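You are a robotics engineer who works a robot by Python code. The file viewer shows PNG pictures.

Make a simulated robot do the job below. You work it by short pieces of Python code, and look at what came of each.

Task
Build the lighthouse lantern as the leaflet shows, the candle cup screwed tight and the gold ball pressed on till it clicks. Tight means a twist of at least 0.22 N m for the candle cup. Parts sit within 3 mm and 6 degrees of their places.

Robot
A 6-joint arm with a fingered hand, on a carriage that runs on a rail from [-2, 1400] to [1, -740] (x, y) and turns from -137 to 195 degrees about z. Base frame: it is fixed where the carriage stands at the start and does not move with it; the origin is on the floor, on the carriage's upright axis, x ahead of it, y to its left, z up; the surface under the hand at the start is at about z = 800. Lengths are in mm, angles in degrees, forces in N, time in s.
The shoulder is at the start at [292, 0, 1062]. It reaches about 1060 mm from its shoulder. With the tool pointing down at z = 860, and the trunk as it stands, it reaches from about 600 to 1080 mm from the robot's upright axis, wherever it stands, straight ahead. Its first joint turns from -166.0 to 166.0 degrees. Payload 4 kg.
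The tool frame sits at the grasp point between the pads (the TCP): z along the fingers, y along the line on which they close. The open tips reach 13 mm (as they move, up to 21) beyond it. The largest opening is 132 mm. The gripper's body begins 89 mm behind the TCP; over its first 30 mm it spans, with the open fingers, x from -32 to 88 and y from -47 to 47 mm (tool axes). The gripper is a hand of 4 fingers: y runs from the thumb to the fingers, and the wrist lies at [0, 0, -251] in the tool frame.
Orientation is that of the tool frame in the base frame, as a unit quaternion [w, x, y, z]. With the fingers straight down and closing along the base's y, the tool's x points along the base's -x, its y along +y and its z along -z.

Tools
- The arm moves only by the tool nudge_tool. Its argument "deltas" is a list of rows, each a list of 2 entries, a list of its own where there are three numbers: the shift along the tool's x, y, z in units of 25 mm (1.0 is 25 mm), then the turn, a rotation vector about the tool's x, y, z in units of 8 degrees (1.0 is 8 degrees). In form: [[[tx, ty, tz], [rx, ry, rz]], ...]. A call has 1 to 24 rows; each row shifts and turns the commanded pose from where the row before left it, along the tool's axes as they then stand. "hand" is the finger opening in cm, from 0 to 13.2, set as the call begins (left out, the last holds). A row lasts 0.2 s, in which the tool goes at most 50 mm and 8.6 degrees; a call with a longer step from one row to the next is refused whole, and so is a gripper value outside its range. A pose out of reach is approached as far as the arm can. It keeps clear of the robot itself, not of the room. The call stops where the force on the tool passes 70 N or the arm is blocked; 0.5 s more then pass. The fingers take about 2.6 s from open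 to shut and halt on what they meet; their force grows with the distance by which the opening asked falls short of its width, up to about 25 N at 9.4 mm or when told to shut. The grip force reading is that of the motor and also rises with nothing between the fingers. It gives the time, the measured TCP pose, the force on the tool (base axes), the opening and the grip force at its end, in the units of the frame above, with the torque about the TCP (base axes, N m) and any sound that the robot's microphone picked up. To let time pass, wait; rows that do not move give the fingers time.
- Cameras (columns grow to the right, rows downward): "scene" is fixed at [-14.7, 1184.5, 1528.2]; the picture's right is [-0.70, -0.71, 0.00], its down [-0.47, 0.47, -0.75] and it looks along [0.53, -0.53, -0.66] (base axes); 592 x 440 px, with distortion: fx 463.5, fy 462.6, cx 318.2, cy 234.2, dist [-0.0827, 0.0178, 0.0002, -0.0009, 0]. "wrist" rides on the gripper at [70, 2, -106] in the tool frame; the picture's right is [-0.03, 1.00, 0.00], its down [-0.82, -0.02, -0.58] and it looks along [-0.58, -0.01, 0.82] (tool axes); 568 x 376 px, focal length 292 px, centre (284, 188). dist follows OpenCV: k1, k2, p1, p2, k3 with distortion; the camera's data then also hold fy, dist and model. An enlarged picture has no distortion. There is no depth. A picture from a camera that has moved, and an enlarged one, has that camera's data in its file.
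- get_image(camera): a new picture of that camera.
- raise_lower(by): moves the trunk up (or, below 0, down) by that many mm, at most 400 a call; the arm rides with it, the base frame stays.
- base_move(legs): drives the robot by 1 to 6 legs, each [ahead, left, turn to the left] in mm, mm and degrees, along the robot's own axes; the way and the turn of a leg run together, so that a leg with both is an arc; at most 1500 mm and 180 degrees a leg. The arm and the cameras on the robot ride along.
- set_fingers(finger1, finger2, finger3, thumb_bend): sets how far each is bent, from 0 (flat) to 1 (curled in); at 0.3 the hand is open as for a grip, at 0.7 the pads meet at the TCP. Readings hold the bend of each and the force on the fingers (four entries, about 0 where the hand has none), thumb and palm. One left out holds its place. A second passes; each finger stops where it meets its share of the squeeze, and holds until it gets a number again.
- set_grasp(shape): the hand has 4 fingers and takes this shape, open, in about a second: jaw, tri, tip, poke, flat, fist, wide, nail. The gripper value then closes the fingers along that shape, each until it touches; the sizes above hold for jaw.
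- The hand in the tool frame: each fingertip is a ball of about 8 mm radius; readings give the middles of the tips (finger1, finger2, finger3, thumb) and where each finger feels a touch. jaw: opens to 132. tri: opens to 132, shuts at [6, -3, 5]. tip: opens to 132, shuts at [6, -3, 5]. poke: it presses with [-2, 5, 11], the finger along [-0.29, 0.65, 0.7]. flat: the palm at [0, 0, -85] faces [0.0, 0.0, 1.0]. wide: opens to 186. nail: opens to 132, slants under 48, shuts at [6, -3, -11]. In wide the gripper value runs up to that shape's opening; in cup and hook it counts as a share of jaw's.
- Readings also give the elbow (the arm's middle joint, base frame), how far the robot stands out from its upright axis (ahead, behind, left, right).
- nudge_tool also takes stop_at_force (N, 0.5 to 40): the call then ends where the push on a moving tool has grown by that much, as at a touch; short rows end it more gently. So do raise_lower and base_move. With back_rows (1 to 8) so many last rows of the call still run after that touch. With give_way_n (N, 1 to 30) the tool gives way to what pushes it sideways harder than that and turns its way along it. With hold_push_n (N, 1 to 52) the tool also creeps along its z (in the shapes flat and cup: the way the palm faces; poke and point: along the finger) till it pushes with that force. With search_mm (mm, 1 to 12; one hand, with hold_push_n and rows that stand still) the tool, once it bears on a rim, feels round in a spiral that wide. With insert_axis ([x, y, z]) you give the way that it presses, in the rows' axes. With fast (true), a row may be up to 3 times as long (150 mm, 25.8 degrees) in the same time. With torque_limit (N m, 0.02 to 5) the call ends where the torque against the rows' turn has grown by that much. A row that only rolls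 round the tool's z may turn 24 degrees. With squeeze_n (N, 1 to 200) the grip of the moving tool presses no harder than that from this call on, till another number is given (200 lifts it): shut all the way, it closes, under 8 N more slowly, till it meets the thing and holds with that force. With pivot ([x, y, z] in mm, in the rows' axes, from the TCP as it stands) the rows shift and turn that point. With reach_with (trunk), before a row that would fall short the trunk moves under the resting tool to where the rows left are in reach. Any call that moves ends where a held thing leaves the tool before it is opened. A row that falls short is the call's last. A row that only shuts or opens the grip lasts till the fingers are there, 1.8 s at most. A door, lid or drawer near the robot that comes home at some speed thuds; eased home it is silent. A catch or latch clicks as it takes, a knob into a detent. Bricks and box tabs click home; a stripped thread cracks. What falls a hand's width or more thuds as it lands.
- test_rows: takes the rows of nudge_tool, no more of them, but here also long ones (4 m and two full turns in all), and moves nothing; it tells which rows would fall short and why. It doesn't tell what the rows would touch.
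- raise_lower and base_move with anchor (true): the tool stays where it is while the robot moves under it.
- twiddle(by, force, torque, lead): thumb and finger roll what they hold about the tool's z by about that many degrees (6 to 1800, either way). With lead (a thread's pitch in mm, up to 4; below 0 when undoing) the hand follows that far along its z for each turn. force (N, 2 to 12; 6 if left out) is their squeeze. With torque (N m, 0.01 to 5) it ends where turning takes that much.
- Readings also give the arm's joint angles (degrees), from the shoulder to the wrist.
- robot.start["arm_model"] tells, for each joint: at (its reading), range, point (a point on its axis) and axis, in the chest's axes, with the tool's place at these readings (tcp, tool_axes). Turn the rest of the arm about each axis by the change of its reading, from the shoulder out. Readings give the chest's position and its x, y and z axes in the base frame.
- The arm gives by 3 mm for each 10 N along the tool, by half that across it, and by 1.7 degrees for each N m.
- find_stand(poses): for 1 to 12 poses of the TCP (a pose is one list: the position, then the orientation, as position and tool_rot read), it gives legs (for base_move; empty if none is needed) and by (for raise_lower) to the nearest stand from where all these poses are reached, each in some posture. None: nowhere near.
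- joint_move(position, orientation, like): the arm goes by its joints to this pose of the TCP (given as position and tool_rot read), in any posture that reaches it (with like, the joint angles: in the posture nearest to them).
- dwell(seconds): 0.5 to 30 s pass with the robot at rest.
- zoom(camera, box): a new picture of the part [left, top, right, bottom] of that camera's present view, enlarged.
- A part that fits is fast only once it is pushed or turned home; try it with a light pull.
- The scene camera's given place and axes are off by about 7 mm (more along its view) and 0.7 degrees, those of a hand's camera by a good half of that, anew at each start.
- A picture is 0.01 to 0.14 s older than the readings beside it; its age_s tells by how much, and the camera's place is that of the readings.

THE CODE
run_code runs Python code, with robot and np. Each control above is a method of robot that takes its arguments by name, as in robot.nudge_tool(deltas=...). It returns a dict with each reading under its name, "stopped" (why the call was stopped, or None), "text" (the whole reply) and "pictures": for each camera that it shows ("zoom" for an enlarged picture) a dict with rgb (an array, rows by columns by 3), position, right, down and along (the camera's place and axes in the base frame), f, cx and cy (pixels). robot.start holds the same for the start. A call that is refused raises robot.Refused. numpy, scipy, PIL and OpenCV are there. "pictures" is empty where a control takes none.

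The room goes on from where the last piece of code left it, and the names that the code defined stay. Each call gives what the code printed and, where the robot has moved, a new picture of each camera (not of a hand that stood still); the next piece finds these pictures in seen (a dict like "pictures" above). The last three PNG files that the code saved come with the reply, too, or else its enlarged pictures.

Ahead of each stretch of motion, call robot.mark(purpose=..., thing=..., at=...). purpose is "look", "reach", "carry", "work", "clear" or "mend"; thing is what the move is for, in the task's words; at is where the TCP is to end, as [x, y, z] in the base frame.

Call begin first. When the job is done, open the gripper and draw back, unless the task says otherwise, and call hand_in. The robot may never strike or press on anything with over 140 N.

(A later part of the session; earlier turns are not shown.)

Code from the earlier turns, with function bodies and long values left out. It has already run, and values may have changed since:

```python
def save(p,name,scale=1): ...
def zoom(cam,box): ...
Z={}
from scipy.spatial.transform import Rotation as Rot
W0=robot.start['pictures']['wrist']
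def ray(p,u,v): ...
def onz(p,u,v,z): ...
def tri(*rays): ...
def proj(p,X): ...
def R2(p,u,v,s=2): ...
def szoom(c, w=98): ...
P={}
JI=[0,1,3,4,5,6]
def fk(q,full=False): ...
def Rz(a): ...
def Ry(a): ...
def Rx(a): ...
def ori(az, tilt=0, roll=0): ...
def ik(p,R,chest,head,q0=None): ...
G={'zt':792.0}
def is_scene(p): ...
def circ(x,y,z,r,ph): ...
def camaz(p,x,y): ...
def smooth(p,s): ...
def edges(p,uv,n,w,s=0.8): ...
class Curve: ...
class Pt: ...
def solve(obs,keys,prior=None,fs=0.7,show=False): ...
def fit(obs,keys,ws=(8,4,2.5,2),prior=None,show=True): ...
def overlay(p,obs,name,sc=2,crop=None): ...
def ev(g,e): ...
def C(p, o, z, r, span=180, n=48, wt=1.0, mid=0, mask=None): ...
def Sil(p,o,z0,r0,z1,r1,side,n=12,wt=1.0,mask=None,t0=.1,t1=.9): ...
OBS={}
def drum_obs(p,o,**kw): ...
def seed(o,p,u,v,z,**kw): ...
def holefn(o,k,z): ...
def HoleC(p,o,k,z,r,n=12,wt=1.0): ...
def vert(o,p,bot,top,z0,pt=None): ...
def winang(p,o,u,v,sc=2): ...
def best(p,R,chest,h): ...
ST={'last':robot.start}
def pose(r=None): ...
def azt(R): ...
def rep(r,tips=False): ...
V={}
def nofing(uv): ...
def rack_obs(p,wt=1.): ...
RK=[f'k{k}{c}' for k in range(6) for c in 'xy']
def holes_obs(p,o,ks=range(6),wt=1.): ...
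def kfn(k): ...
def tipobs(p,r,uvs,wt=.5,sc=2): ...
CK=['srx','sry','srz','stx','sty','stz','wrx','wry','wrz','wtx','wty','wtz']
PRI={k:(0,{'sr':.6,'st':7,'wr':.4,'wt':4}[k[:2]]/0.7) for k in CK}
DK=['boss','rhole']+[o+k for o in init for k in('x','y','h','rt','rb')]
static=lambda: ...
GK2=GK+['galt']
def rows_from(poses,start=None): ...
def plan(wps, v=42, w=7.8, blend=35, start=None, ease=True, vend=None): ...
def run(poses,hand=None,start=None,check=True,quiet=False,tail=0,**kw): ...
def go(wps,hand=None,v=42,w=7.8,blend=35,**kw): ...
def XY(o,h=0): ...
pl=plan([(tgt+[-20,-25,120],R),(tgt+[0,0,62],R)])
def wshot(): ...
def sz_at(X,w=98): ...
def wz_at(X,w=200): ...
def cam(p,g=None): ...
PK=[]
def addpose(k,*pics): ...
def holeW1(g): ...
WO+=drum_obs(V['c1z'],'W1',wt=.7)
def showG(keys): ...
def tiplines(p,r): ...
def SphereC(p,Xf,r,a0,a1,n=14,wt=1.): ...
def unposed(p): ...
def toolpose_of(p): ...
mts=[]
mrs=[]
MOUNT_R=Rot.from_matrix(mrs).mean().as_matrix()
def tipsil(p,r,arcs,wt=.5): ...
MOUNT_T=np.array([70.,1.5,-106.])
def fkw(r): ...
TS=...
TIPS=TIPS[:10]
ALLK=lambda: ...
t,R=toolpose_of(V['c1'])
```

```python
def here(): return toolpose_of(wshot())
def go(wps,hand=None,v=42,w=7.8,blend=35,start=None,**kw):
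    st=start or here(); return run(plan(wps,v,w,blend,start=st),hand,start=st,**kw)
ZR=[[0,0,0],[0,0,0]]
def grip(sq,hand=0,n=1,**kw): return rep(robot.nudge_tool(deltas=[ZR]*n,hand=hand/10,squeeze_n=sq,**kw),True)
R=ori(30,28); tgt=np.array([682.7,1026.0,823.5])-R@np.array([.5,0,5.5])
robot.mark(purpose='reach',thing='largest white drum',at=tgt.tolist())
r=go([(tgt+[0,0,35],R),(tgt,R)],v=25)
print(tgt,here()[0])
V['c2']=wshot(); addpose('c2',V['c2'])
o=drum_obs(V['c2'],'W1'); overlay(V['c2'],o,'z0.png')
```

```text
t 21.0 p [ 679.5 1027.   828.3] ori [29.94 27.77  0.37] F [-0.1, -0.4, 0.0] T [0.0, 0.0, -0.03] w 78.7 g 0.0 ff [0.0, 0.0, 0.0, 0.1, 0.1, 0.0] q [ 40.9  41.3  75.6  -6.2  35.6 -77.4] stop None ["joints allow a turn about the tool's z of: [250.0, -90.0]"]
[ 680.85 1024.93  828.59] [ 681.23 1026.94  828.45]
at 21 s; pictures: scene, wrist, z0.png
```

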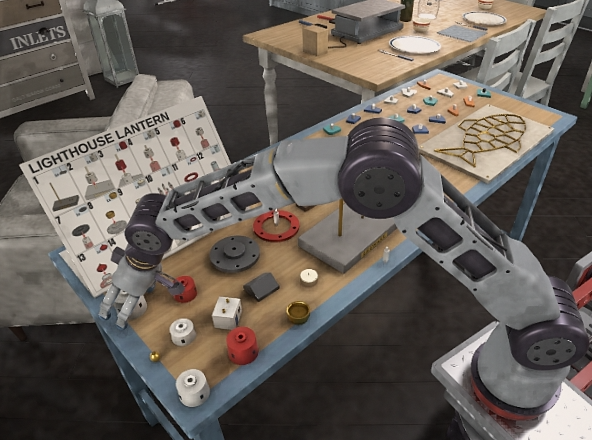

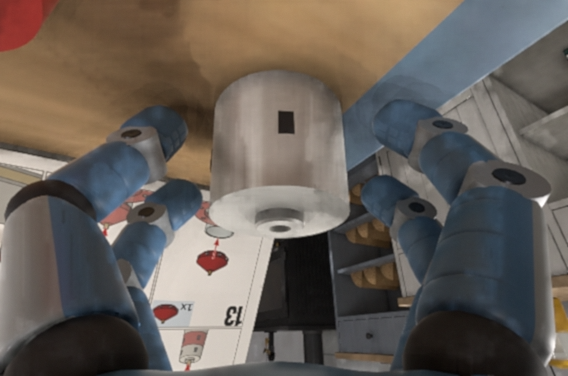

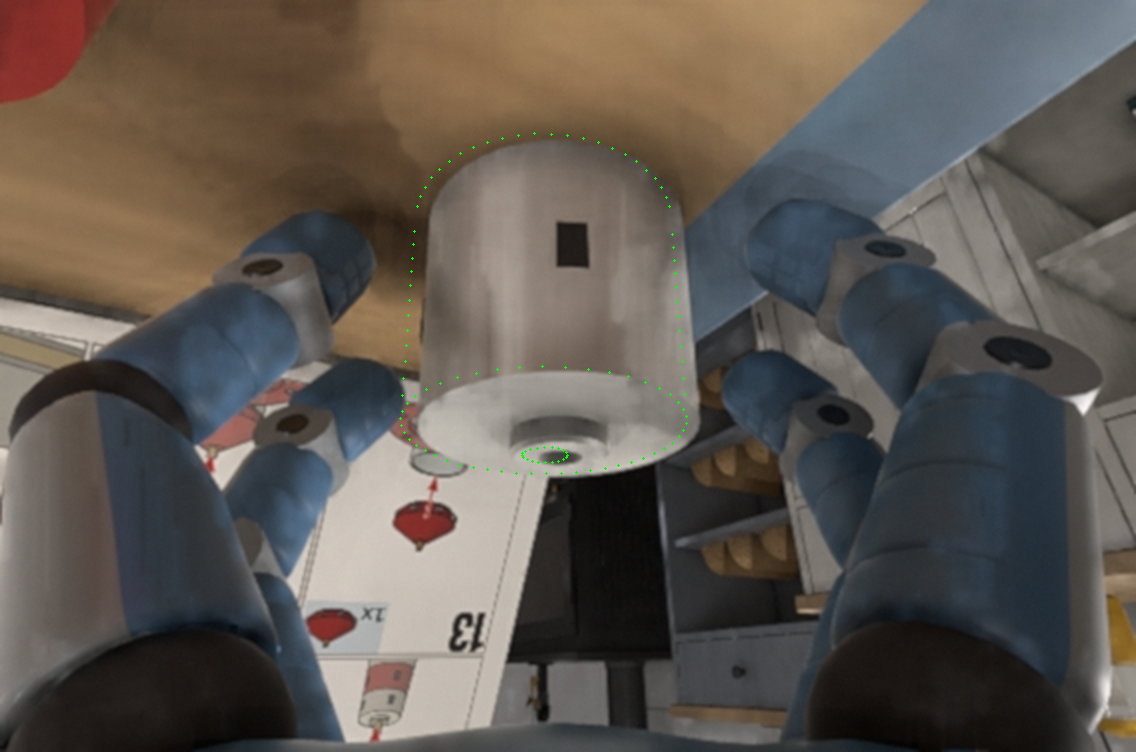

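```python
ST['est']=(tgt.copy(),R.copy())
def meas(r):
    ps=[pose(r)]
    w=r['pictures'].get('wrist') or wshot(); ps.append(toolpose_of(w))
    return np.mean([a for a,b in ps],0),Rot.from_matrix([b for a,b in ps]).mean().as_matrix()
def fuse(r,pred=None,k=.25):
    m,Rm=meas(r)
    if pred is None: ST['est']=(m,Rm); return
    p,R=pred; ST['dev']=(m-p,np.degrees(Rot.from_matrix(Rm@R.T).as_rotvec()))
    ST['est']=(p+k*(m-p),Rot.from_rotvec(k*Rot.from_matrix(Rm@R.T).as_rotvec()).as_matrix()@R)
def here(): return ST['est'][0].copy(),ST['est'][1].copy()
def go(wps,hand=None,v=42,w=7.8,blend=35,k=.25,ease=True,**kw):
    st=here(); pl=plan(wps,v,w,blend,start=st,ease=ease); r=run(pl,hand,start=st,**kw)
    if r['stopped'] or 'hold_push_n' in kw or 'give_way_n' in kw: fuse(r); print('  est',ST['est'][0],'wanted',pl[-1][0])
    else: fuse(r,pl[-1],k); print('  est',ST['est'][0],'dev',*ST['dev'])
    return r
def wpic(p):
    t,R=here(); t0,Rn=toolpose_of(p); q=dict(p); Rc=R@MOUNT_R
    q.update(position=t+R@MOUNT_T,right=Rc[:,0],down=Rc[:,1],along=Rc[:,2],tool=(t,R)); return q
def wv(): return wpic(wshot())
def wz_at(X,w=200):
    c=proj(cam(wv()),X); h=w*376/568
    l=np.clip(c[0]-w/2,0,568-w); t=np.clip(c[1]-h/2,0,376-h)
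    return wpic(zoom('wrist',[l,t,l+w,t+h]))
r=grip(15); print(r['text'])
V['c3']=wz_at(XY('W1',30),300); save(V['c3'],'z0.png',2)
```

```text
t 22.7 p [ 679.6 1026.9  828.4] ori [29.94 27.77  0.37] F [0.2, 0.5, -0.2] T [0.0, 0.01, -0.01] w 45.3 g 13.6 ff [1.9, 1.6, 2.4, 0.0, 1.0, 0.2] q [ 40.9  41.3  75.6  -6.2  35.7 -77.5] stop None ['mean force: [-0.03, -0.03, 0.01]', 'touch: [[14.8, 27.0, 7.0], [-16.0, 25.4, 3.5], [-14.8, -23.8, 4.2], [16.3, -24.9, 6.6]]', "joints allow a turn about the tool's z of: [250.0, -90.0]"]
  tips [[17.4, 33.9, 6.9], [-18.6, 31.5, 5.6], [-17.2, -27.3, 4.6], [18.0, -30.4, 5.8]] [0.55, 0.56, 0.58, 0.56]
t: 22.7
position: [679.6, 1026.9, 828.4]
tool_rot: [0.231, -0.25, 0.938, 0.065]
contact_force: [0.2, 0.5, -0.2]
mean force: [-0.03, -0.03, 0.01]
wrist_torque: [0.0, 0.01, -0.01]
width: 45.3
gripper_force: 13.6
shape: jaw
bend: [0.55, 0.56, 0.58, 0.56]
finger forces: [1.9, 1.6, 2.4, 0.0, 1.0, 0.2]
fingertips: [[17.4, 33.9, 6.9], [-18.6, 31.5, 5.6], [-17.2, -27.3, 4.6], [18.0, -30.4, 5.8]]
touch: [[14.8, 27.0, 7.0], [-16.0, 25.4, 3.5], [-14.8, -23.8, 4.2], [16.3, -24.9, 6.6]]
joint angles: [40.9, 41.3, 0.0, 75.6, -6.2, 35.7, -77.5]
elbow: [304.0, 748.8, 1184.6]
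joints allow a turn about the tool's z of: [250.0, -90.0]
trunk travel left (down, up): [-208.0, 420.0]
robot x, y, heading: [-1.0, 239.6, 78.9]
stands out: [1388.0, 1215.0, 390.0, 573.0]
chest position: [59.3, 555.3, 893.8]
chest axes: [[0.1867, 0.9824, 0.0], [-0.9824, 0.1867, 0.0], [0.0, 0.0, 1.0]]
at 23 s; pictures: scene, wrist, z0.png
```

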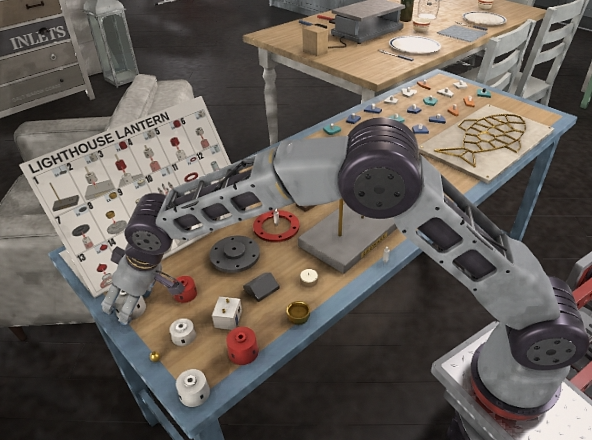

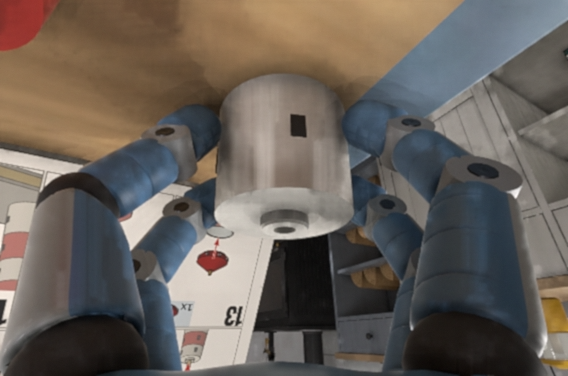

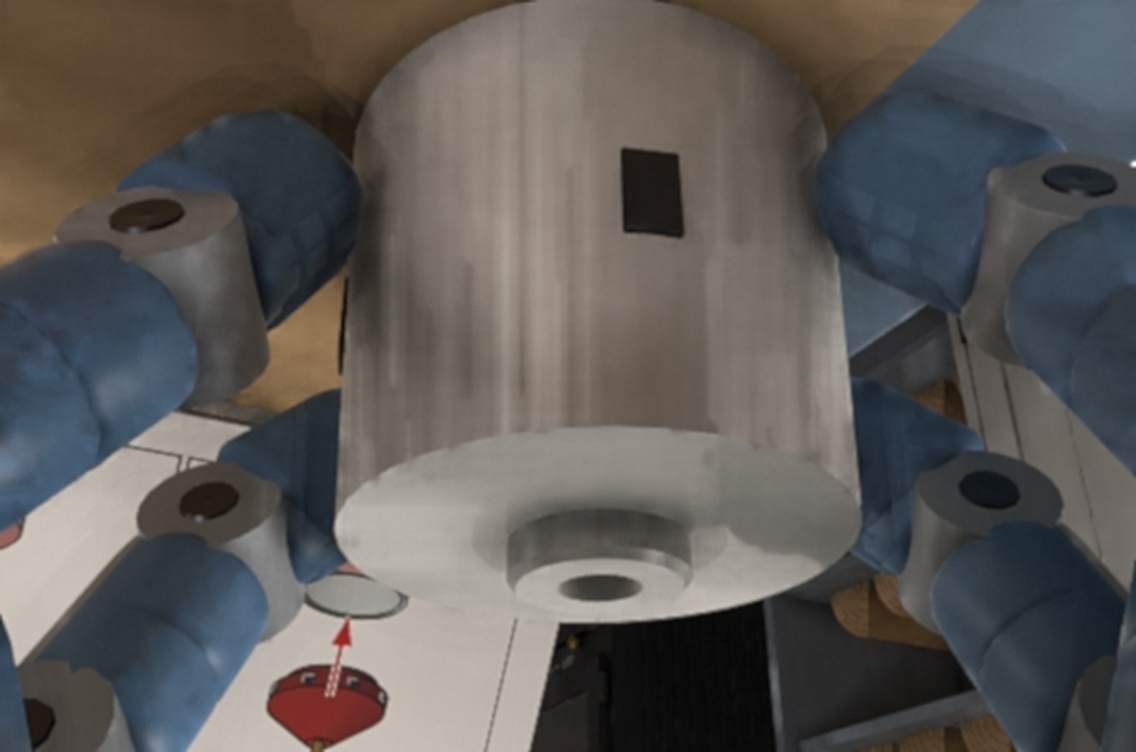

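```python
G['baseh']=24.5
seed('rod',P['F'],529,689,G['baseh'],r=4,h=248)
ro=[Sil(P['F'],'rod','zt+baseh','rodr','zt+baseh+140','rodr',s,n=20) for s in(-1,1)]+[Sil(P['G'],'rod','zt+baseh+120','rodr','zt+rodh-16','rodr',s,n=16) for s in(-1,1)]+[C(P['F'],'rod','zt+baseh','rodr',span=70,n=10)]
fit(ro,['rodx','rody','rodr'],ws=(4,2))
vert('tmp',P['F'],(529,689),(570,226),G['baseh'],P['G']); vert('tmp',P['I'],(338,724),(343,628),0)
OBS['rod']=ro
Rp=ori(12,28); RODTOP=G['zt']+248
hold=np.array([.5,1.5,5.5])
t0,R_=here()
tgt=np.array([G['rodx'],G['rody'],RODTOP+14+24.5])-Rp@hold
robot.mark(purpose='carry',thing='largest white drum',at=[G['rodx'],G['rody'],G['zt']+54])
r=go([(t0+[0,0,70],R_),(np.array([560,700,tgt[2]+8]),Rp),(tgt,Rp)],blend=45,tail=2)
print(r['fingertips'],r.get('mean force'))
V['d1']=wz_at(tgt-[0,0,25],330); V['d1S']=sz_at(tgt-[0,0,25]); save(V['d1'],'z0.png',2); save(V['d1S'],'z1.png',2)
```

```text
rodx=522.31(0.11) rody=578.33(0.12) rodr=3.89(0.03) | med res 0.12
tmp [522.55 578.15 823.39] top 246.997603448267 [0.05, 0.05]
tmp [448.32 642.94 798.89] top 24.655053903621933 [0.01, 0.01]
t 26.5 p [ 521.5  578.9 1090.2] ori [12.25 28.07  0.25] F [0.1, 0.5, -0.6] T [0.0, 0.0, 0.0] w 43.2 g 15.1 ff [13.0, 14.0, 12.9, 0.1, 13.6, 0.0] q [  79.9   -9.7  106.8    7.6   55.7 -105.6] stop None ['mean force: [-0.09, -0.16, -0.85]', 'touch: [[16.3, 25.6, 5.6], [-16.3, 24.3, 5.3], [-15.1, -21.2, 4.8], [16.7, -24.1, 6.1]]', "joints allow a turn about the tool's z of: [270.0, -60.0]"]
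  est [ 520.84  576.76 1090.51] dev [1.24 1.37 0.12] [ 0.26 -0.02  0.17]
[[18.7, 30.4, 5.3], [-18.3, 27.4, 5.2], [-17.5, -27.0, 5.5], [18.9, -28.8, 5.5]] [-0.09, -0.16, -0.85]
at 27 s; pictures: scene, wrist, z0.png, z1.png
```

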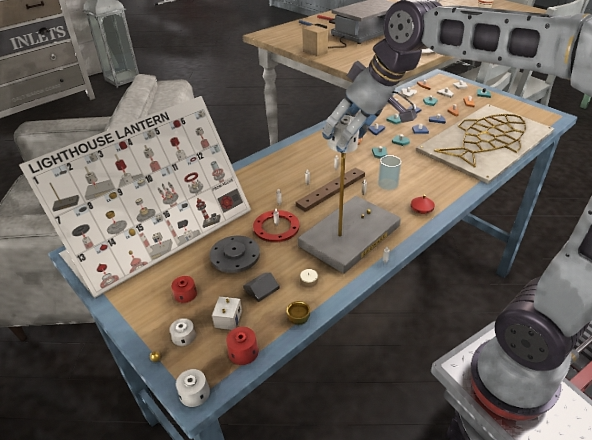

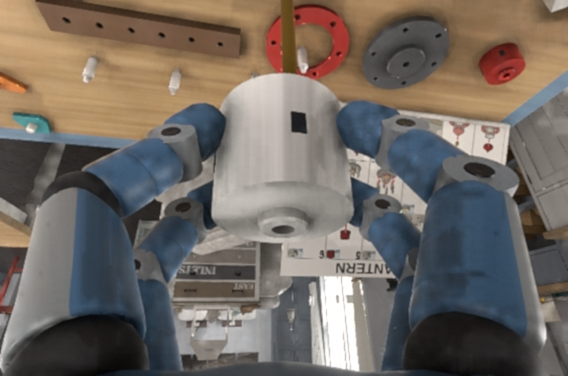

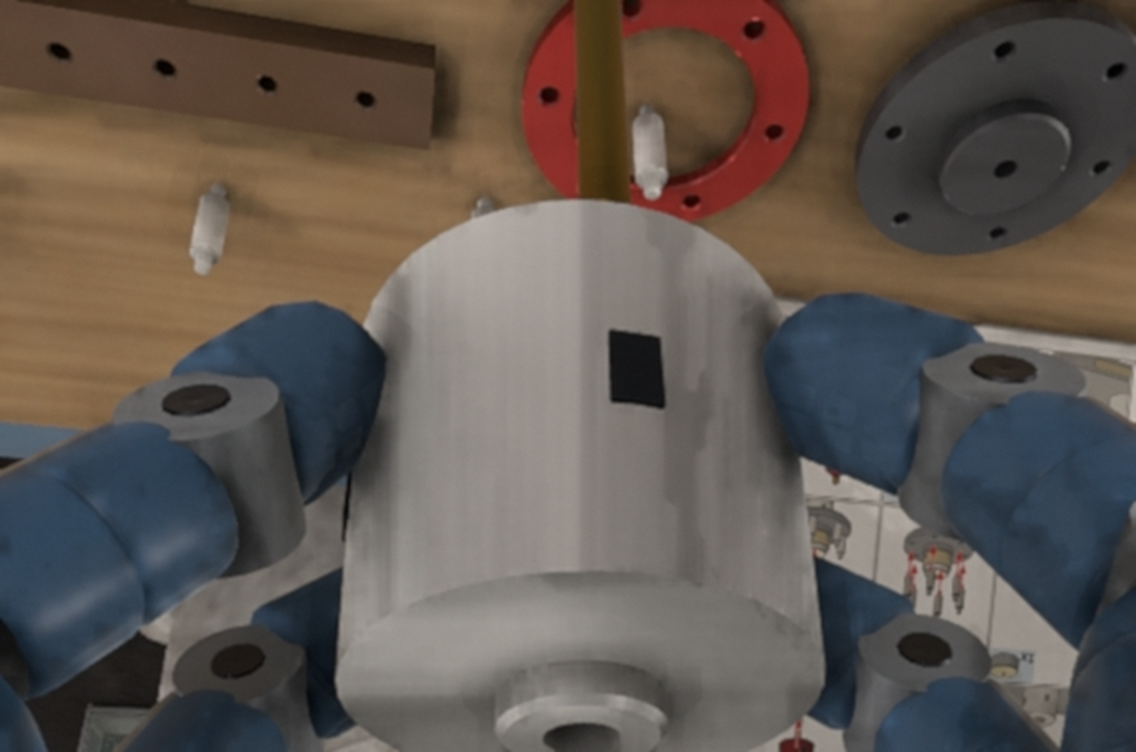

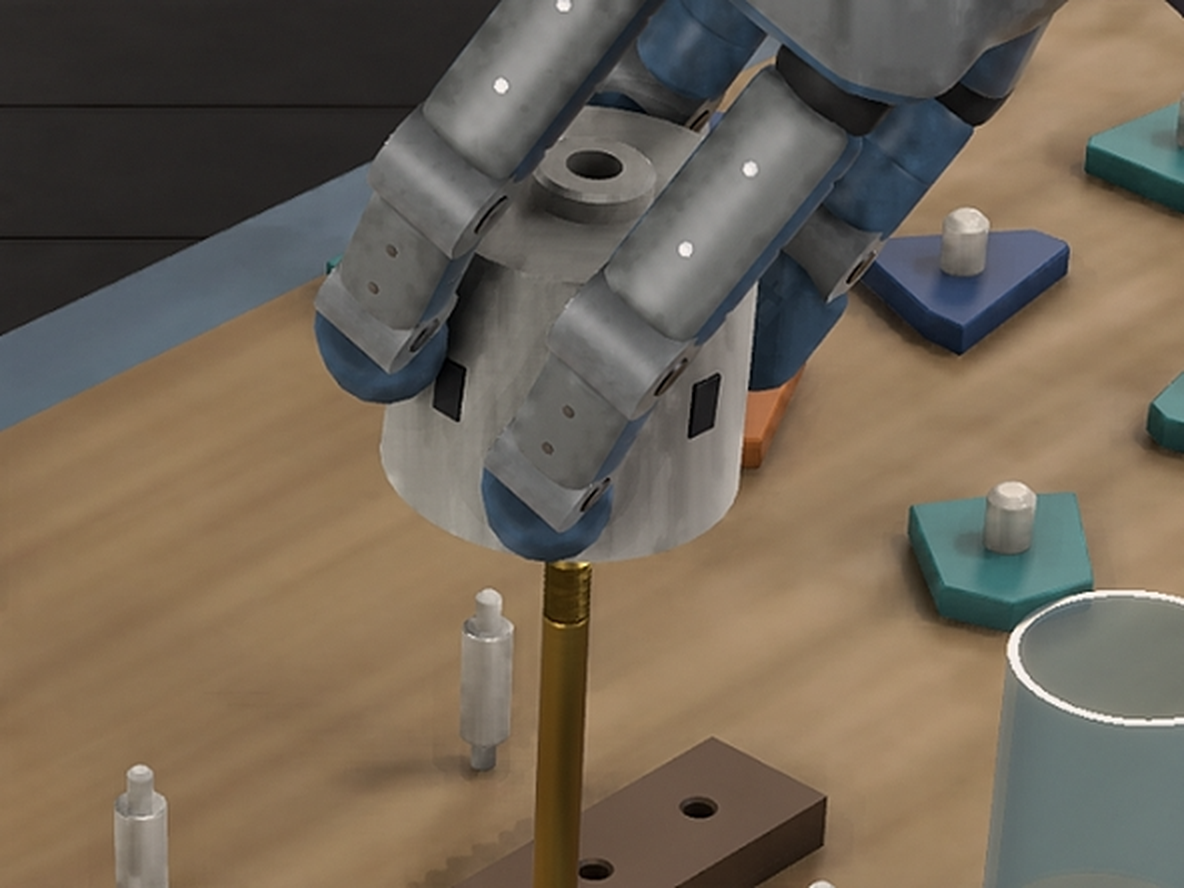

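```python
def hframe(g,h='H'):
    a=np.array([np.tan(np.radians(g[h+'u'])),np.tan(np.radians(g[h+'v'])),1.]); a/=np.linalg.norm(a)
    e1=np.array([1.,0,0])-a*a[0]; e1/=np.linalg.norm(e1)
    return np.array([g[h+'x'],g[h+'y'],g[h+'z']]),np.array([e1,np.cross(a,e1),a]).T
def HC(p,z,r,span=180,n=48,wt=1.,mid=0,mask=None,h='H'):
    t=camaz(p,G[h+'x'],G[h+'y'])+mid+np.linspace(-span,span,n,endpoint=span<180)
    def fn(g,c,t):
        o,F=hframe(g,h); return o+circ(0,0,ev(g,z),ev(g,r),t)@F.T
    return Curve(p,fn,t,wt,mask)
def HS(p,z0,r0,z1,r1,side,n=12,wt=1.,mask=None,t0=.08,t1=.92,h='H'):
    def fn(g,c,t):
        o,F=hframe(g,h); cp=F.T@(c['position']-o); a0,b0,a1,b1=[ev(g,e) for e in(z0,r0,z1,r1)]
        rc=b0+(b1-b0)*(cp[2]-a0)/(a1-a0); ph=np.arctan2(cp[1],cp[0])+side*np.arccos(np.clip(rc/np.hypot(cp[0],cp[1]),-1,1)); r=b0+(b1-b0)*t
        return o+np.stack([r*np.cos(ph),r*np.sin(ph),a0+(a1-a0)*t],-1)@F.T
    return Curve(p,fn,np.linspace(t0,t1,n),wt,mask)
def HP(p,loc,uv,wt=1.,sc=2,h='H'):
    def fn(g):
        o,F=hframe(g,h); return o+F@np.array(loc,float)
    return Pt(p,fn,uv,wt,sc)
def boxes(*bs,sc=2):
    # mask out these boxes (display px)
    def m(uv):
        ok=np.ones(len(uv),bool)
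        for l,t,r,b in bs: ok&=~((uv[:,0]*sc>l)&(uv[:,0]*sc<r)&(uv[:,1]*sc>t)&(uv[:,1]*sc<b))
        return ok
    return m
HK=['Hx','Hy','Hz','Hu','Hv']
V['d1']=wz_at(tgt-[0,0,8],330); V['d1L']=wpic(zoom('wrist',[20,0,290,179])); V['d1R']=wpic(zoom('wrist',[260,0,540,185]))
addpose('d1',V['d1'],V['d1L'],V['d1R'])
for k in PK: PRI[k]=(0,(.7 if int(k[-1])<3 else .1)/.7)
D1=rack_obs(V['d1L'],.7)+holes_obs(V['d1R'],'ring',[0,2,4,5],wt=.7)+holes_obs(V['d1R'],'gal',wt=.7)+[C(V['d1R'],'gal','zt+galh+galbh','rhole',n=12,wt=.7),C(V['d1R'],'R4','zt+R4h+boss','rhole',n=12,wt=.7)]
D1+=[Sil(V['d1R'],'rod','zt+rodh-75','rodr','zt+rodh-20','rodr',s,n=16,wt=.7) for s in(-1,1)]
overlay(V['d1L'],D1,'z0.png');overlay(V['d1R'],D1,'z1.png')
t,R=here(); X=t+R@hold-[0,0,24.5]; G.update(Hx=X[0],Hy=X[1],Hz=X[2],Hu=0,Hv=0)
def heldW(p,o,m=None): 
    h,rt,rb=G[o+'h'],G[o+'rt'],G[o+'rb']
    return [HC(p,0,rb,span=62,n=24,mask=m),HC(p,h,rt,n=60,mask=m),HC(p,h+5,4.5,n=16),HS(p,0,rb,h,rt,-1,mask=m),HS(p,0,rb,h,rt,1,mask=m)]
HW=heldW(V['d1'],'W1'); overlay(V['d1'],HW,'z2.png')
```

```text
at 27 s; pictures: z0.png, z1.png, z2.png
```

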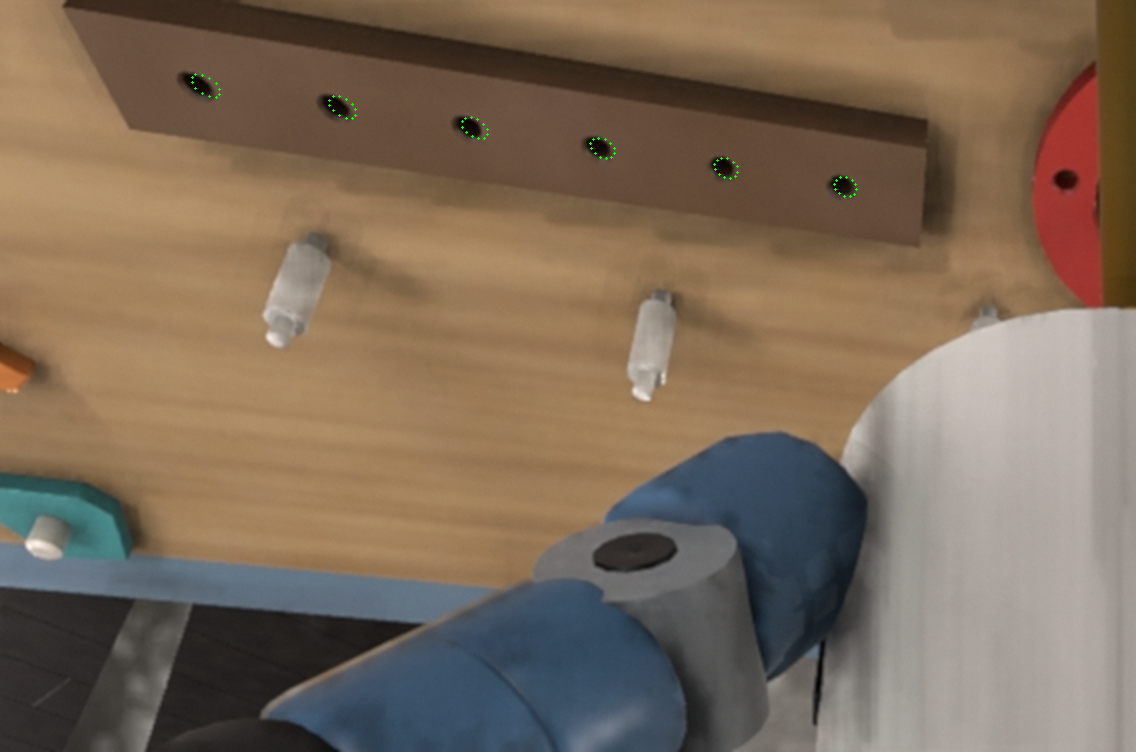

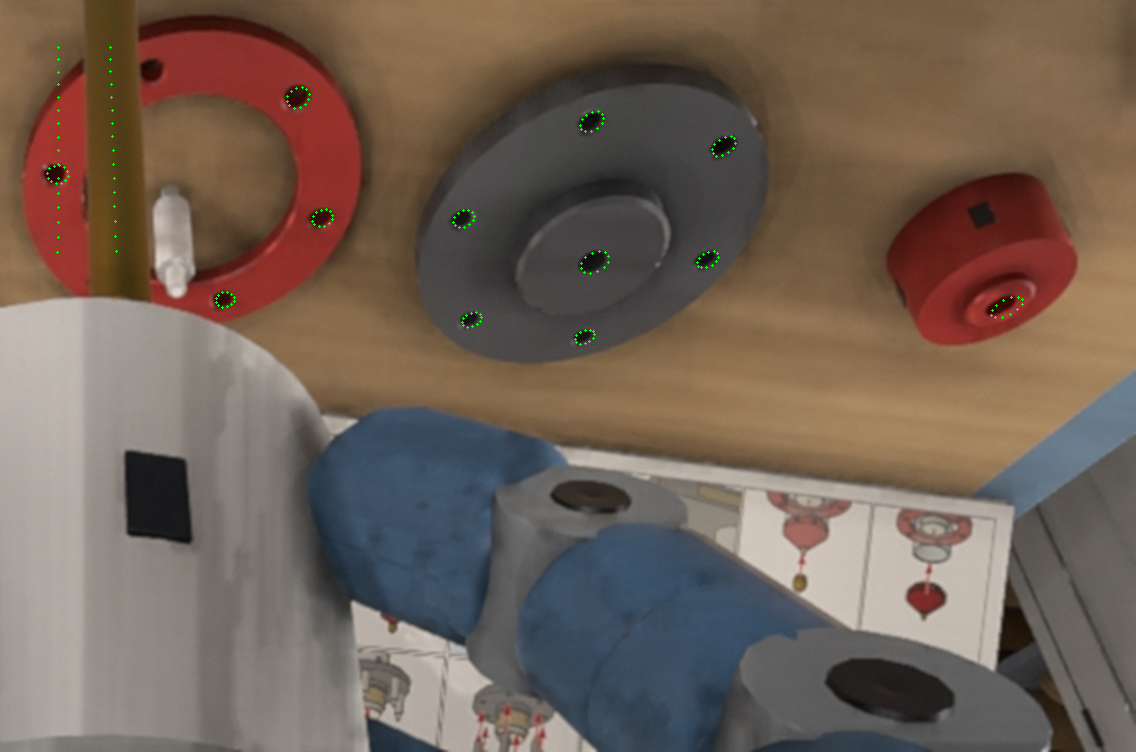

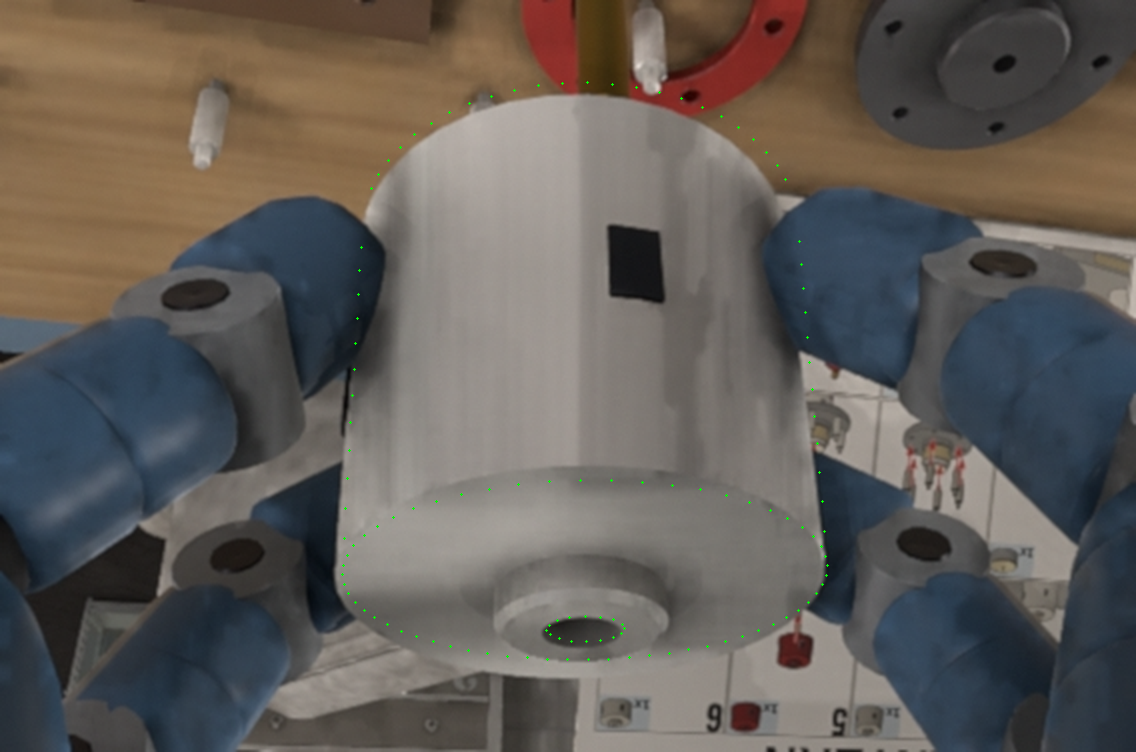

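```python
G['baseh']=28; seed('rod',P['F'],529,689,G['baseh']); G['rodr']=3.95
fit(OBS['rod'],['rodx','rody'],ws=(4,2))
for o in D1[:-2]: o.snap(3)
for o in D1[-2:]: o.snap(8)
print([o.res(G,cam(o.p)).mean() for o in D1[-2:]])
mW=boxes((330,200,400,440),(760,190,830,370))
HW=heldW(V['d1'],'W1',mW)
fit(HW,HK,ws=(10,6,3,2))
pS=V['d1S']
mS=boxes((478,440,615,570),(300,0,470,405))
HSn=[HC(pS,0,G['W1rb'],span=80,n=40,mask=mS),HC(pS,G['W1h']+5,4.5,n=16),HS(pS,0,30,50,28,1,t1=.75,mask=mS),HS(pS,0,30,50,28,-1,t1=.75,mask=mS)]
overlay(pS,HSn,'z1.png')
ALLK=lambda:CK+['zt','rackh','rtip','rodx','rody','baseh']+RK+GK2+DK+PK
s=solve(static()+OBS['rod']+WO+TIPS+TS+D1,ALLK(),PRI)
for o in D1: o.snap(2)
s=solve(static()+OBS['rod']+WO+TIPS+TS+D1,ALLK(),PRI)
showG(CK+['zt','rtip','rodx','rody','baseh']); showG(PK)
fit(HW,HK,ws=(3,2))
overlay(V['d1'],HW,'z0.png'); overlay(pS,HSn,'z1.png'); overlay(V['d1R'],D1,'z2.png')
```

```text
rodx=519.74(0.11) rody=581.23(0.12) | med res 0.19
[np.float64(-1.9525785629531653), np.float64(-1.5645843165749242)]
Hx=525.29(0.08) Hy=578.28(0.07) Hz=1061.99(0.05) Hu=-4.11(0.07) Hv=-0.39(0.10) | med res 0.22
srx=0.31 sry=0.04 srz=-0.03 stx=0.89 sty=-2.70 stz=3.18 wrx=-0.04 wry=0.37 wrz=-0.13 wtx=1.13 wty=3.03 wtz=1.36 zt=798.83 rtip=9.13 rodx=519.34 rody=581.89 baseh=28.55
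a0_0=-0.24 a0_1=-0.55 a0_2=0.46 a0_3=-0.02 a0_4=0.03 a0_5=0.02 b1_0=-0.34 b1_1=-0.81 b1_2=1.11 b1_3=-0.10 b1_4=0.01 b1_5=0.00 b2_0=-0.16 b2_1=-0.56 b2_2=1.71 b2_3=-0.03 b2_4=-0.00 b2_5=-0.07 b3_0=-0.15 b3_1=-0.74 b3_2=1.64 b3_3=-0.10 b3_4=-0.00 b3_5=0.02 c1_0=0.87 c1_1=-1.37 c1_2=-0.54 c1_3=-0.05 c1_4=-0.02 c1_5=-0.03 c2_0=0.00 c2_1=0.00 c2_2=-0.00 c2_3=0.00 c2_4=-0.00 c2_5=0.00 d1_0=0.06 d1_1=-0.53 d1_2=-0.39 d1_3=0.15 d1_4=-0.03 d1_5=0.06
Hx=525.45(0.08) Hy=578.12(0.07) Hz=1061.64(0.05) Hu=-4.16(0.07) Hv=-0.64(0.10) | med res 0.23
at 27 s; pictures: z0.png, z1.png, z2.png
```

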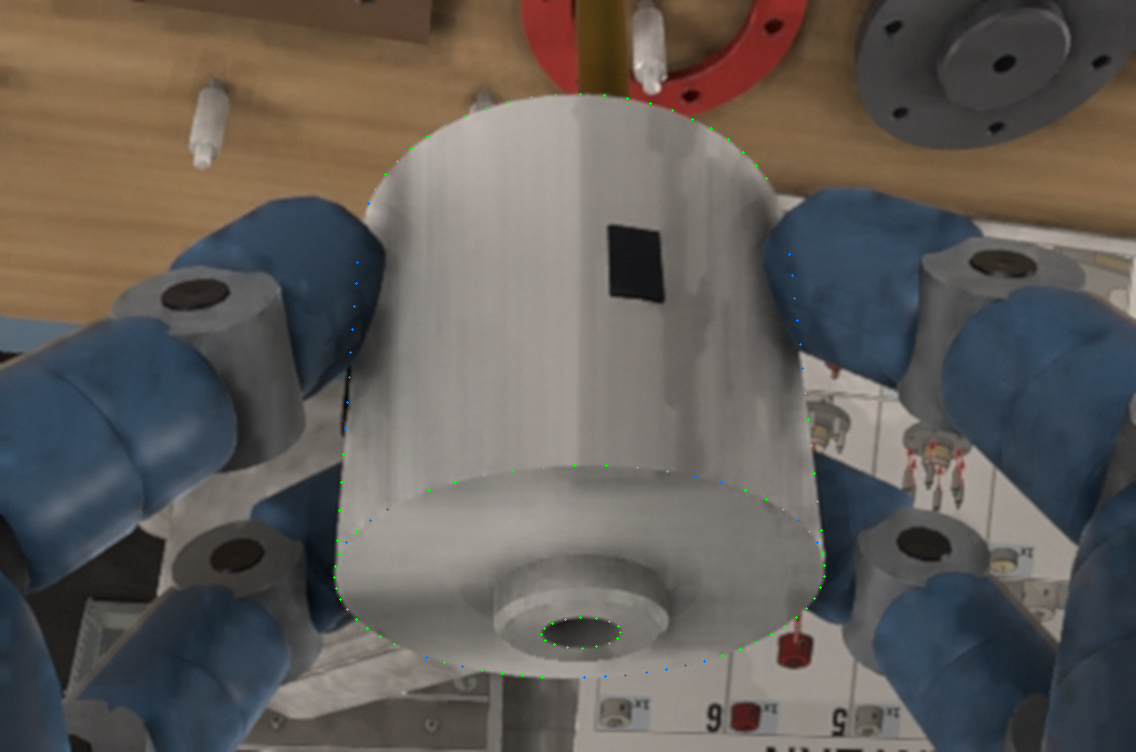

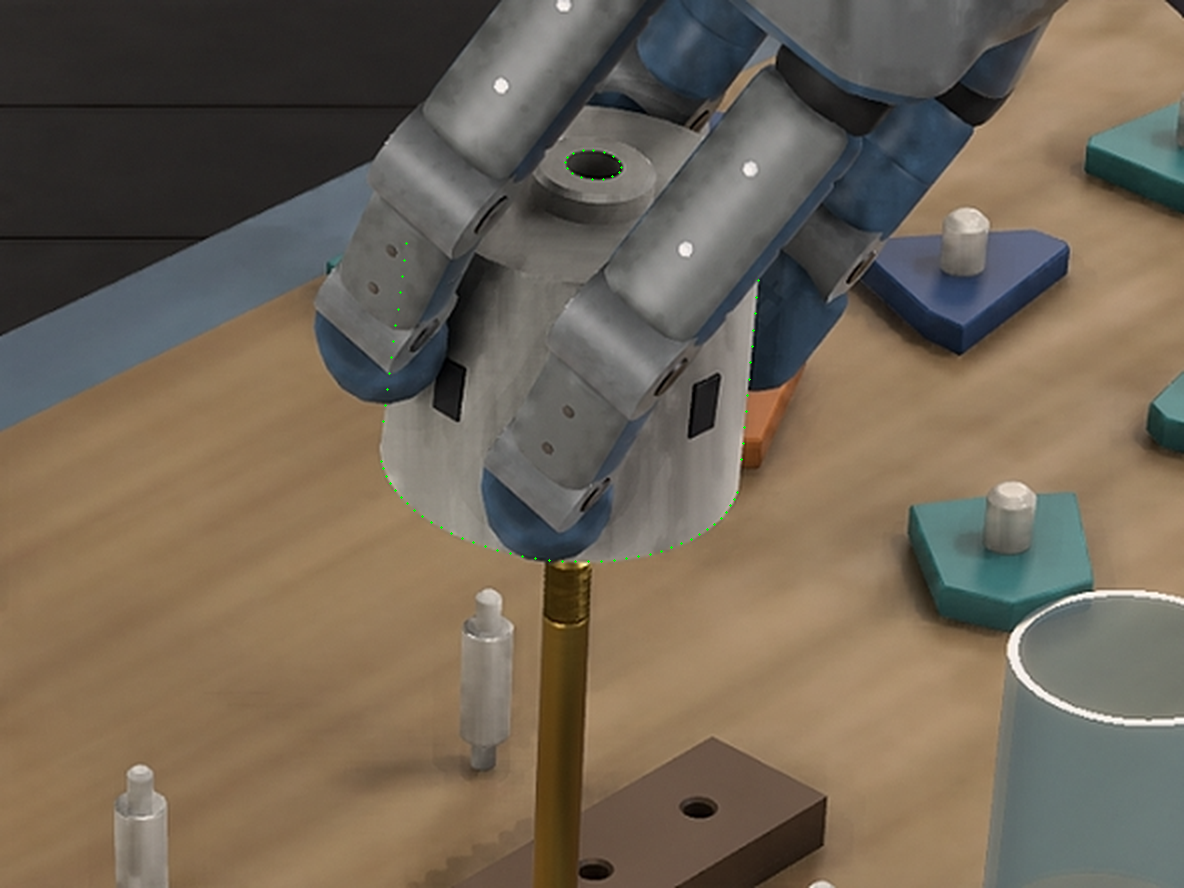

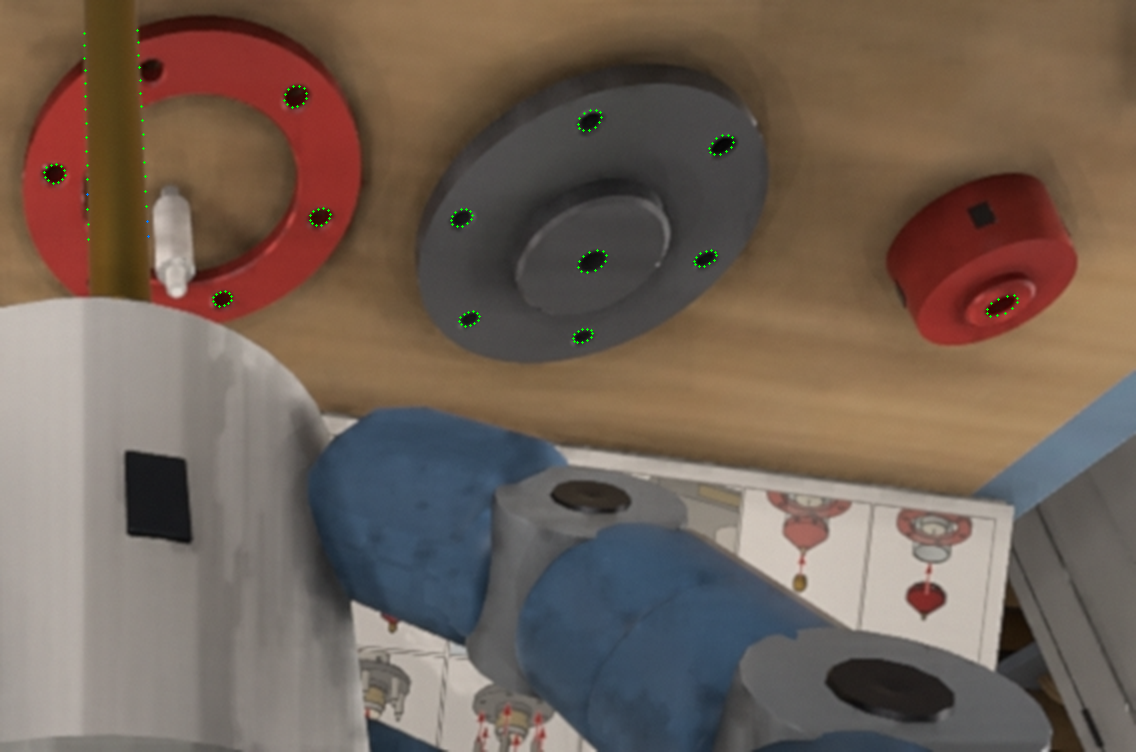

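```python
G['rodh']=vert('tmp',P['F'],(529,689),(570,226),G['baseh'],P['G']); RODTOP=G['zt']+G['rodh']
fit(HW+HSn[:3],HK,ws=(2,2))
def truetool(pid):
    t,R=here(); Rr=Rot.from_rotvec(np.radians([G[f'{pid}_{i}'] for i in(3,4,5)])).as_matrix()
    cp=t+R@MOUNT_T+np.array([G[f'{pid}_{i}'] for i in(0,1,2)]); R2_=Rr@R
    return cp-R2_@MOUNT_T,R2_
ST['est']=truetool('d1'); print(here()[0],azt(here()[1]))
def inhand():
    t,R=here(); o,F=hframe(G); return R.T@(o-t),R.T@F
def hwin(p,uv,r,sc=2):
    o,F=hframe(G); c,d=R2(cam(p),*uv,sc); c=F.T@(c-o); d=F.T@d
    a=d[:2]@d[:2]; b=2*c[:2]@d[:2]; cc=c[:2]@c[:2]-r*r; t=(-b-np.sqrt(b*b-4*a*cc))/2/a; X=c+t*d
    return np.degrees(np.arctan2(X[1],X[0]))
oh,Fh=inhand(); print('in hand',oh,Fh[:,2]); print('win',hwin(V['d1'],(636,264),29.5)%90,hwin(pS,(704,405),29.5)%90,hwin(pS,(449,390),29.5)%90)
a=Fh[:,2]
for z in(-85,-89,-119,-138): print(z,oh+a*(z-oh[2])/a[2])
for uv in [(338,724),(1010,155)]: print('base',onz(cam(P['I']),uv[0]/2,uv[1]/2,G['zt']+4))
print('base',onz(cam(P['F']),25/2,815/2,G['zt']+4))
save(sz_at(here()[0]+here()[1]@np.array([0,0,-110.]),130),'z0.png',2)
```

```text
tmp [519.5  581.79 827.39] top 249.8514733178098 [0.05, 0.05]
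Hx=525.43(0.06) Hy=578.14(0.07) Hz=1061.63(0.04) Hu=-4.18(0.07) Hv=-0.68(0.09) | med res 0.21
[ 520.91  576.5  1090.23] [12.1  28.08  0.2 ]
in hand [ 9.26  0.55 27.48] [-0.4   0.01 -0.91]
win 88.81942789835168 87.45503688525218 89.68819158336389
-85 [-40.48   1.44 -85.  ]
-89 [-42.24   1.47 -89.  ]
-119 [ -55.51    1.71 -119.  ]
-138 [ -63.91    1.86 -138.  ]
base [445.82 646.17 802.83]
base [458.71 431.64 802.83]
base [581.29 656.71 802.83]
at 27 s; pictures: z0.png
```

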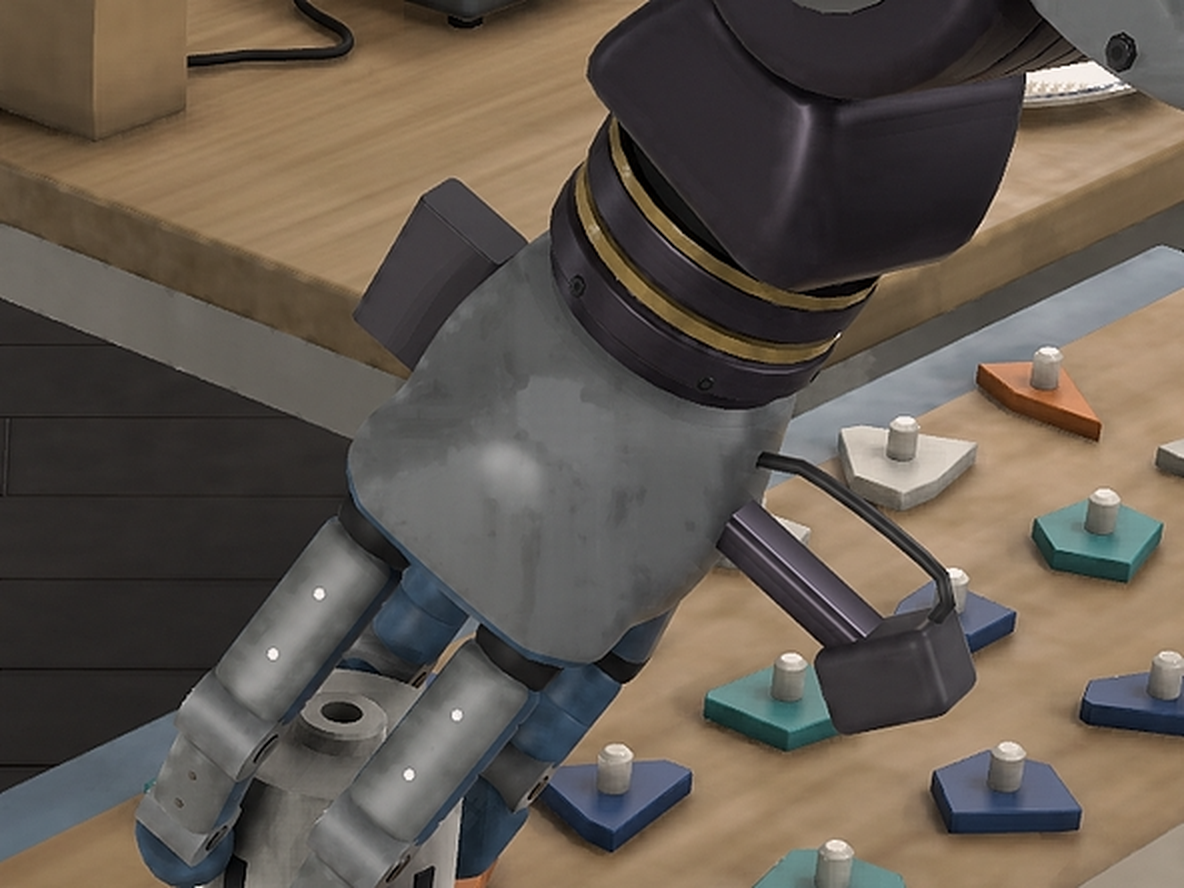

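```python
pB=sz_at(here()[0]+here()[1]@np.array([0,0,-110.]),130)
t,R=here()
def ontool(p,u,v,y):
    o,d=R2(cam(p),u,v); o=R.T@(o-t); d=R.T@d; return o+d*(y-o[1])/d[1]
for uv in[(355,315),(428,192),(455,178),(405,365)]: print(uv,[ontool(pB,*uv,y) for y in(-10,0,12)])
for uv in[(347,470),(590,60),(552,215)]: print(uv,[ontool(pB,*uv,y) for y in(20,40)])
save(Z['s9'],'z1.png',1)
save(zoom('scene',[320,20,450,170]),'z0.png',2)
```

```text
(355, 315) [array([-57.79, -10.  , -91.66]), array([-54.97,   0.  , -98.35]), array([ -51.59,   12.  , -106.39])]
(428, 192) [array([ -57.53,  -10.  , -123.86]), array([ -54.72,    0.  , -130.1 ]), array([ -51.35,   12.  , -137.6 ])]
(455, 178) [array([ -54.21,  -10.  , -130.12]), array([ -51.45,   -0.  , -136.27]), array([ -48.13,   12.  , -143.66])]
(405, 365) [array([-43.33, -10.  , -90.61]), array([-40.72,   0.  , -97.32]), array([ -37.59,   12.  , -105.38])]
(347, 470) [array([-34.58,  20.  , -83.53]), array([-29.38,  40.  , -97.74])]
(590, 60) [array([ -35.26,   20.  , -184.59]), array([ -30.04,   40.  , -195.85])]
(552, 215) [array([ -26.12,   20.  , -156.14]), array([ -21.17,   40.  , -168.23])]
at 27 s; pictures: z1.png, z0.png
```

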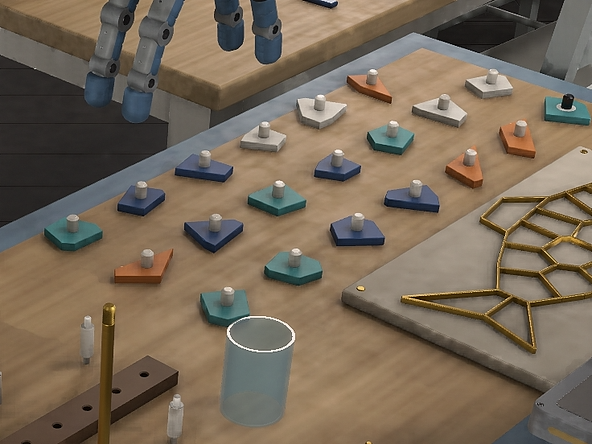

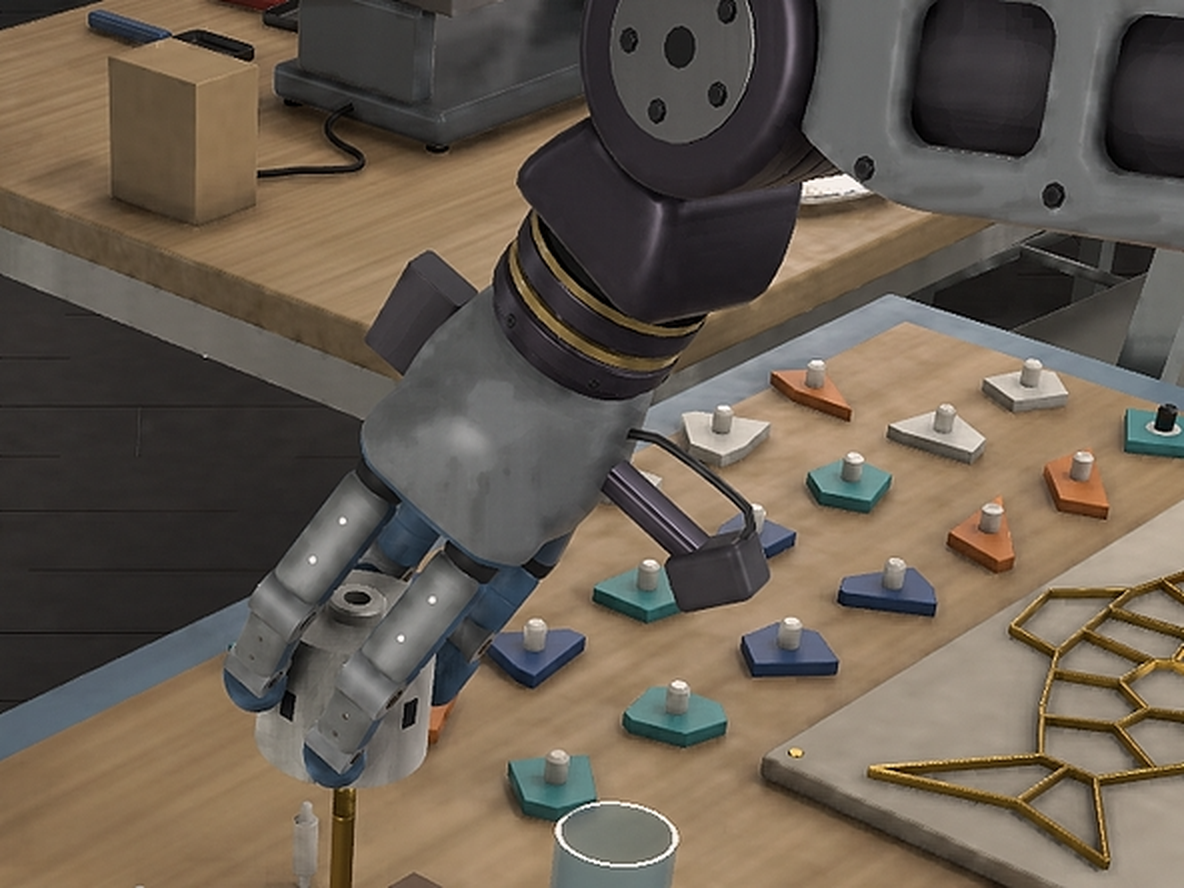

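```python
def align(a,b):
    a=a/np.linalg.norm(a); v=np.cross(a,b); s=np.linalg.norm(v)
    return np.eye(3) if s<1e-9 else Rot.from_rotvec(v/s*np.arctan2(s,a@b)).as_matrix()
EZ=np.array([0,0,1.])
def place_pose(X,dyaw=0):
    # tool pose that puts the held part's origin at X, upright
    t,R=here(); o,F=hframe(G); Q=Rz(dyaw)@align(F[:,2],EZ); return np.array(X)+Q@(t-o),Q@R
def carry_model(oh,Fh):
    t,R=here(); o=t+R@oh; a=R@Fh[:,2]; G.update(Hx=o[0],Hy=o[1],Hz=o[2],Hu=np.degrees(np.arctan2(a[0],a[2])),Hv=np.degrees(np.arctan2(a[1],a[2])))
def ROD(z): return np.array([G['rodx'],G['rody'],z])
tp=place_pose(ROD(RODTOP+4),5.)
r=go([tp],v=8,w=2.5,squeeze_n=5,tail=3,k=0)
carry_model(oh,Fh)
V['d2']=wz_at(here()[0]-[0,0,14],330); V['d2S']=sz_at(here()[0]-[0,0,25])
HW=heldW(V['d2'],'W1',mW); rodW=[Sil(V['d2'],'rod','zt+rodh-45','rodr','zt+rodh-25','rodr',s,n=8) for s in(-1,1)]
fit(HW,HK,ws=(6,3,2)); overlay(V['d2'],HW+rodW,'z0.png')
pS=V['d2S']; HSn=[HC(pS,0,G['W1rb'],span=80,n=40),HC(pS,G['W1h']+5,4.5,n=16),HS(pS,0,30,50,28,1,t1=.75)]+[Sil(pS,'rod','zt+rodh-65','rodr','zt+rodh-25','rodr',s,n=8) for s in(-1,1)]
overlay(pS,HSn,'z1.png'); print(ROD(RODTOP))
```

```text
t 28.4 p [ 518.   580.4 1080.9] ori [16.88 23.63  0.35] F [0.2, 0.5, -0.6] T [0.04, -0.01, -0.02] w 43.5 g 5.2 ff [4.7, 5.1, 4.5, 0.0, 4.7, 0.0] q [  80.1   -7.5  104.8    8.5   60.5 -110.4] stop None ['mean force: [-0.23, -0.16, -0.85]', 'touch: [[16.5, 25.6, 6.6], [-16.3, 24.1, 4.3], [-15.8, -22.7, 4.1], [15.6, -25.2, 6.2]]', "joints allow a turn about the tool's z of: [280.0, -60.0]"]
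  est [ 517.03  580.39 1081.55] dev [ 0.37  0.49 -0.59] [-0.17  0.24 -0.16]
Hx=520.29(0.08) Hy=581.99(0.08) Hz=1051.57(0.05) Hu=-1.20(0.07) Hv=-0.19(0.09) | med res 0.19
[ 519.34  581.89 1048.69]
at 28 s; pictures: scene, wrist, z0.png, z1.png
```

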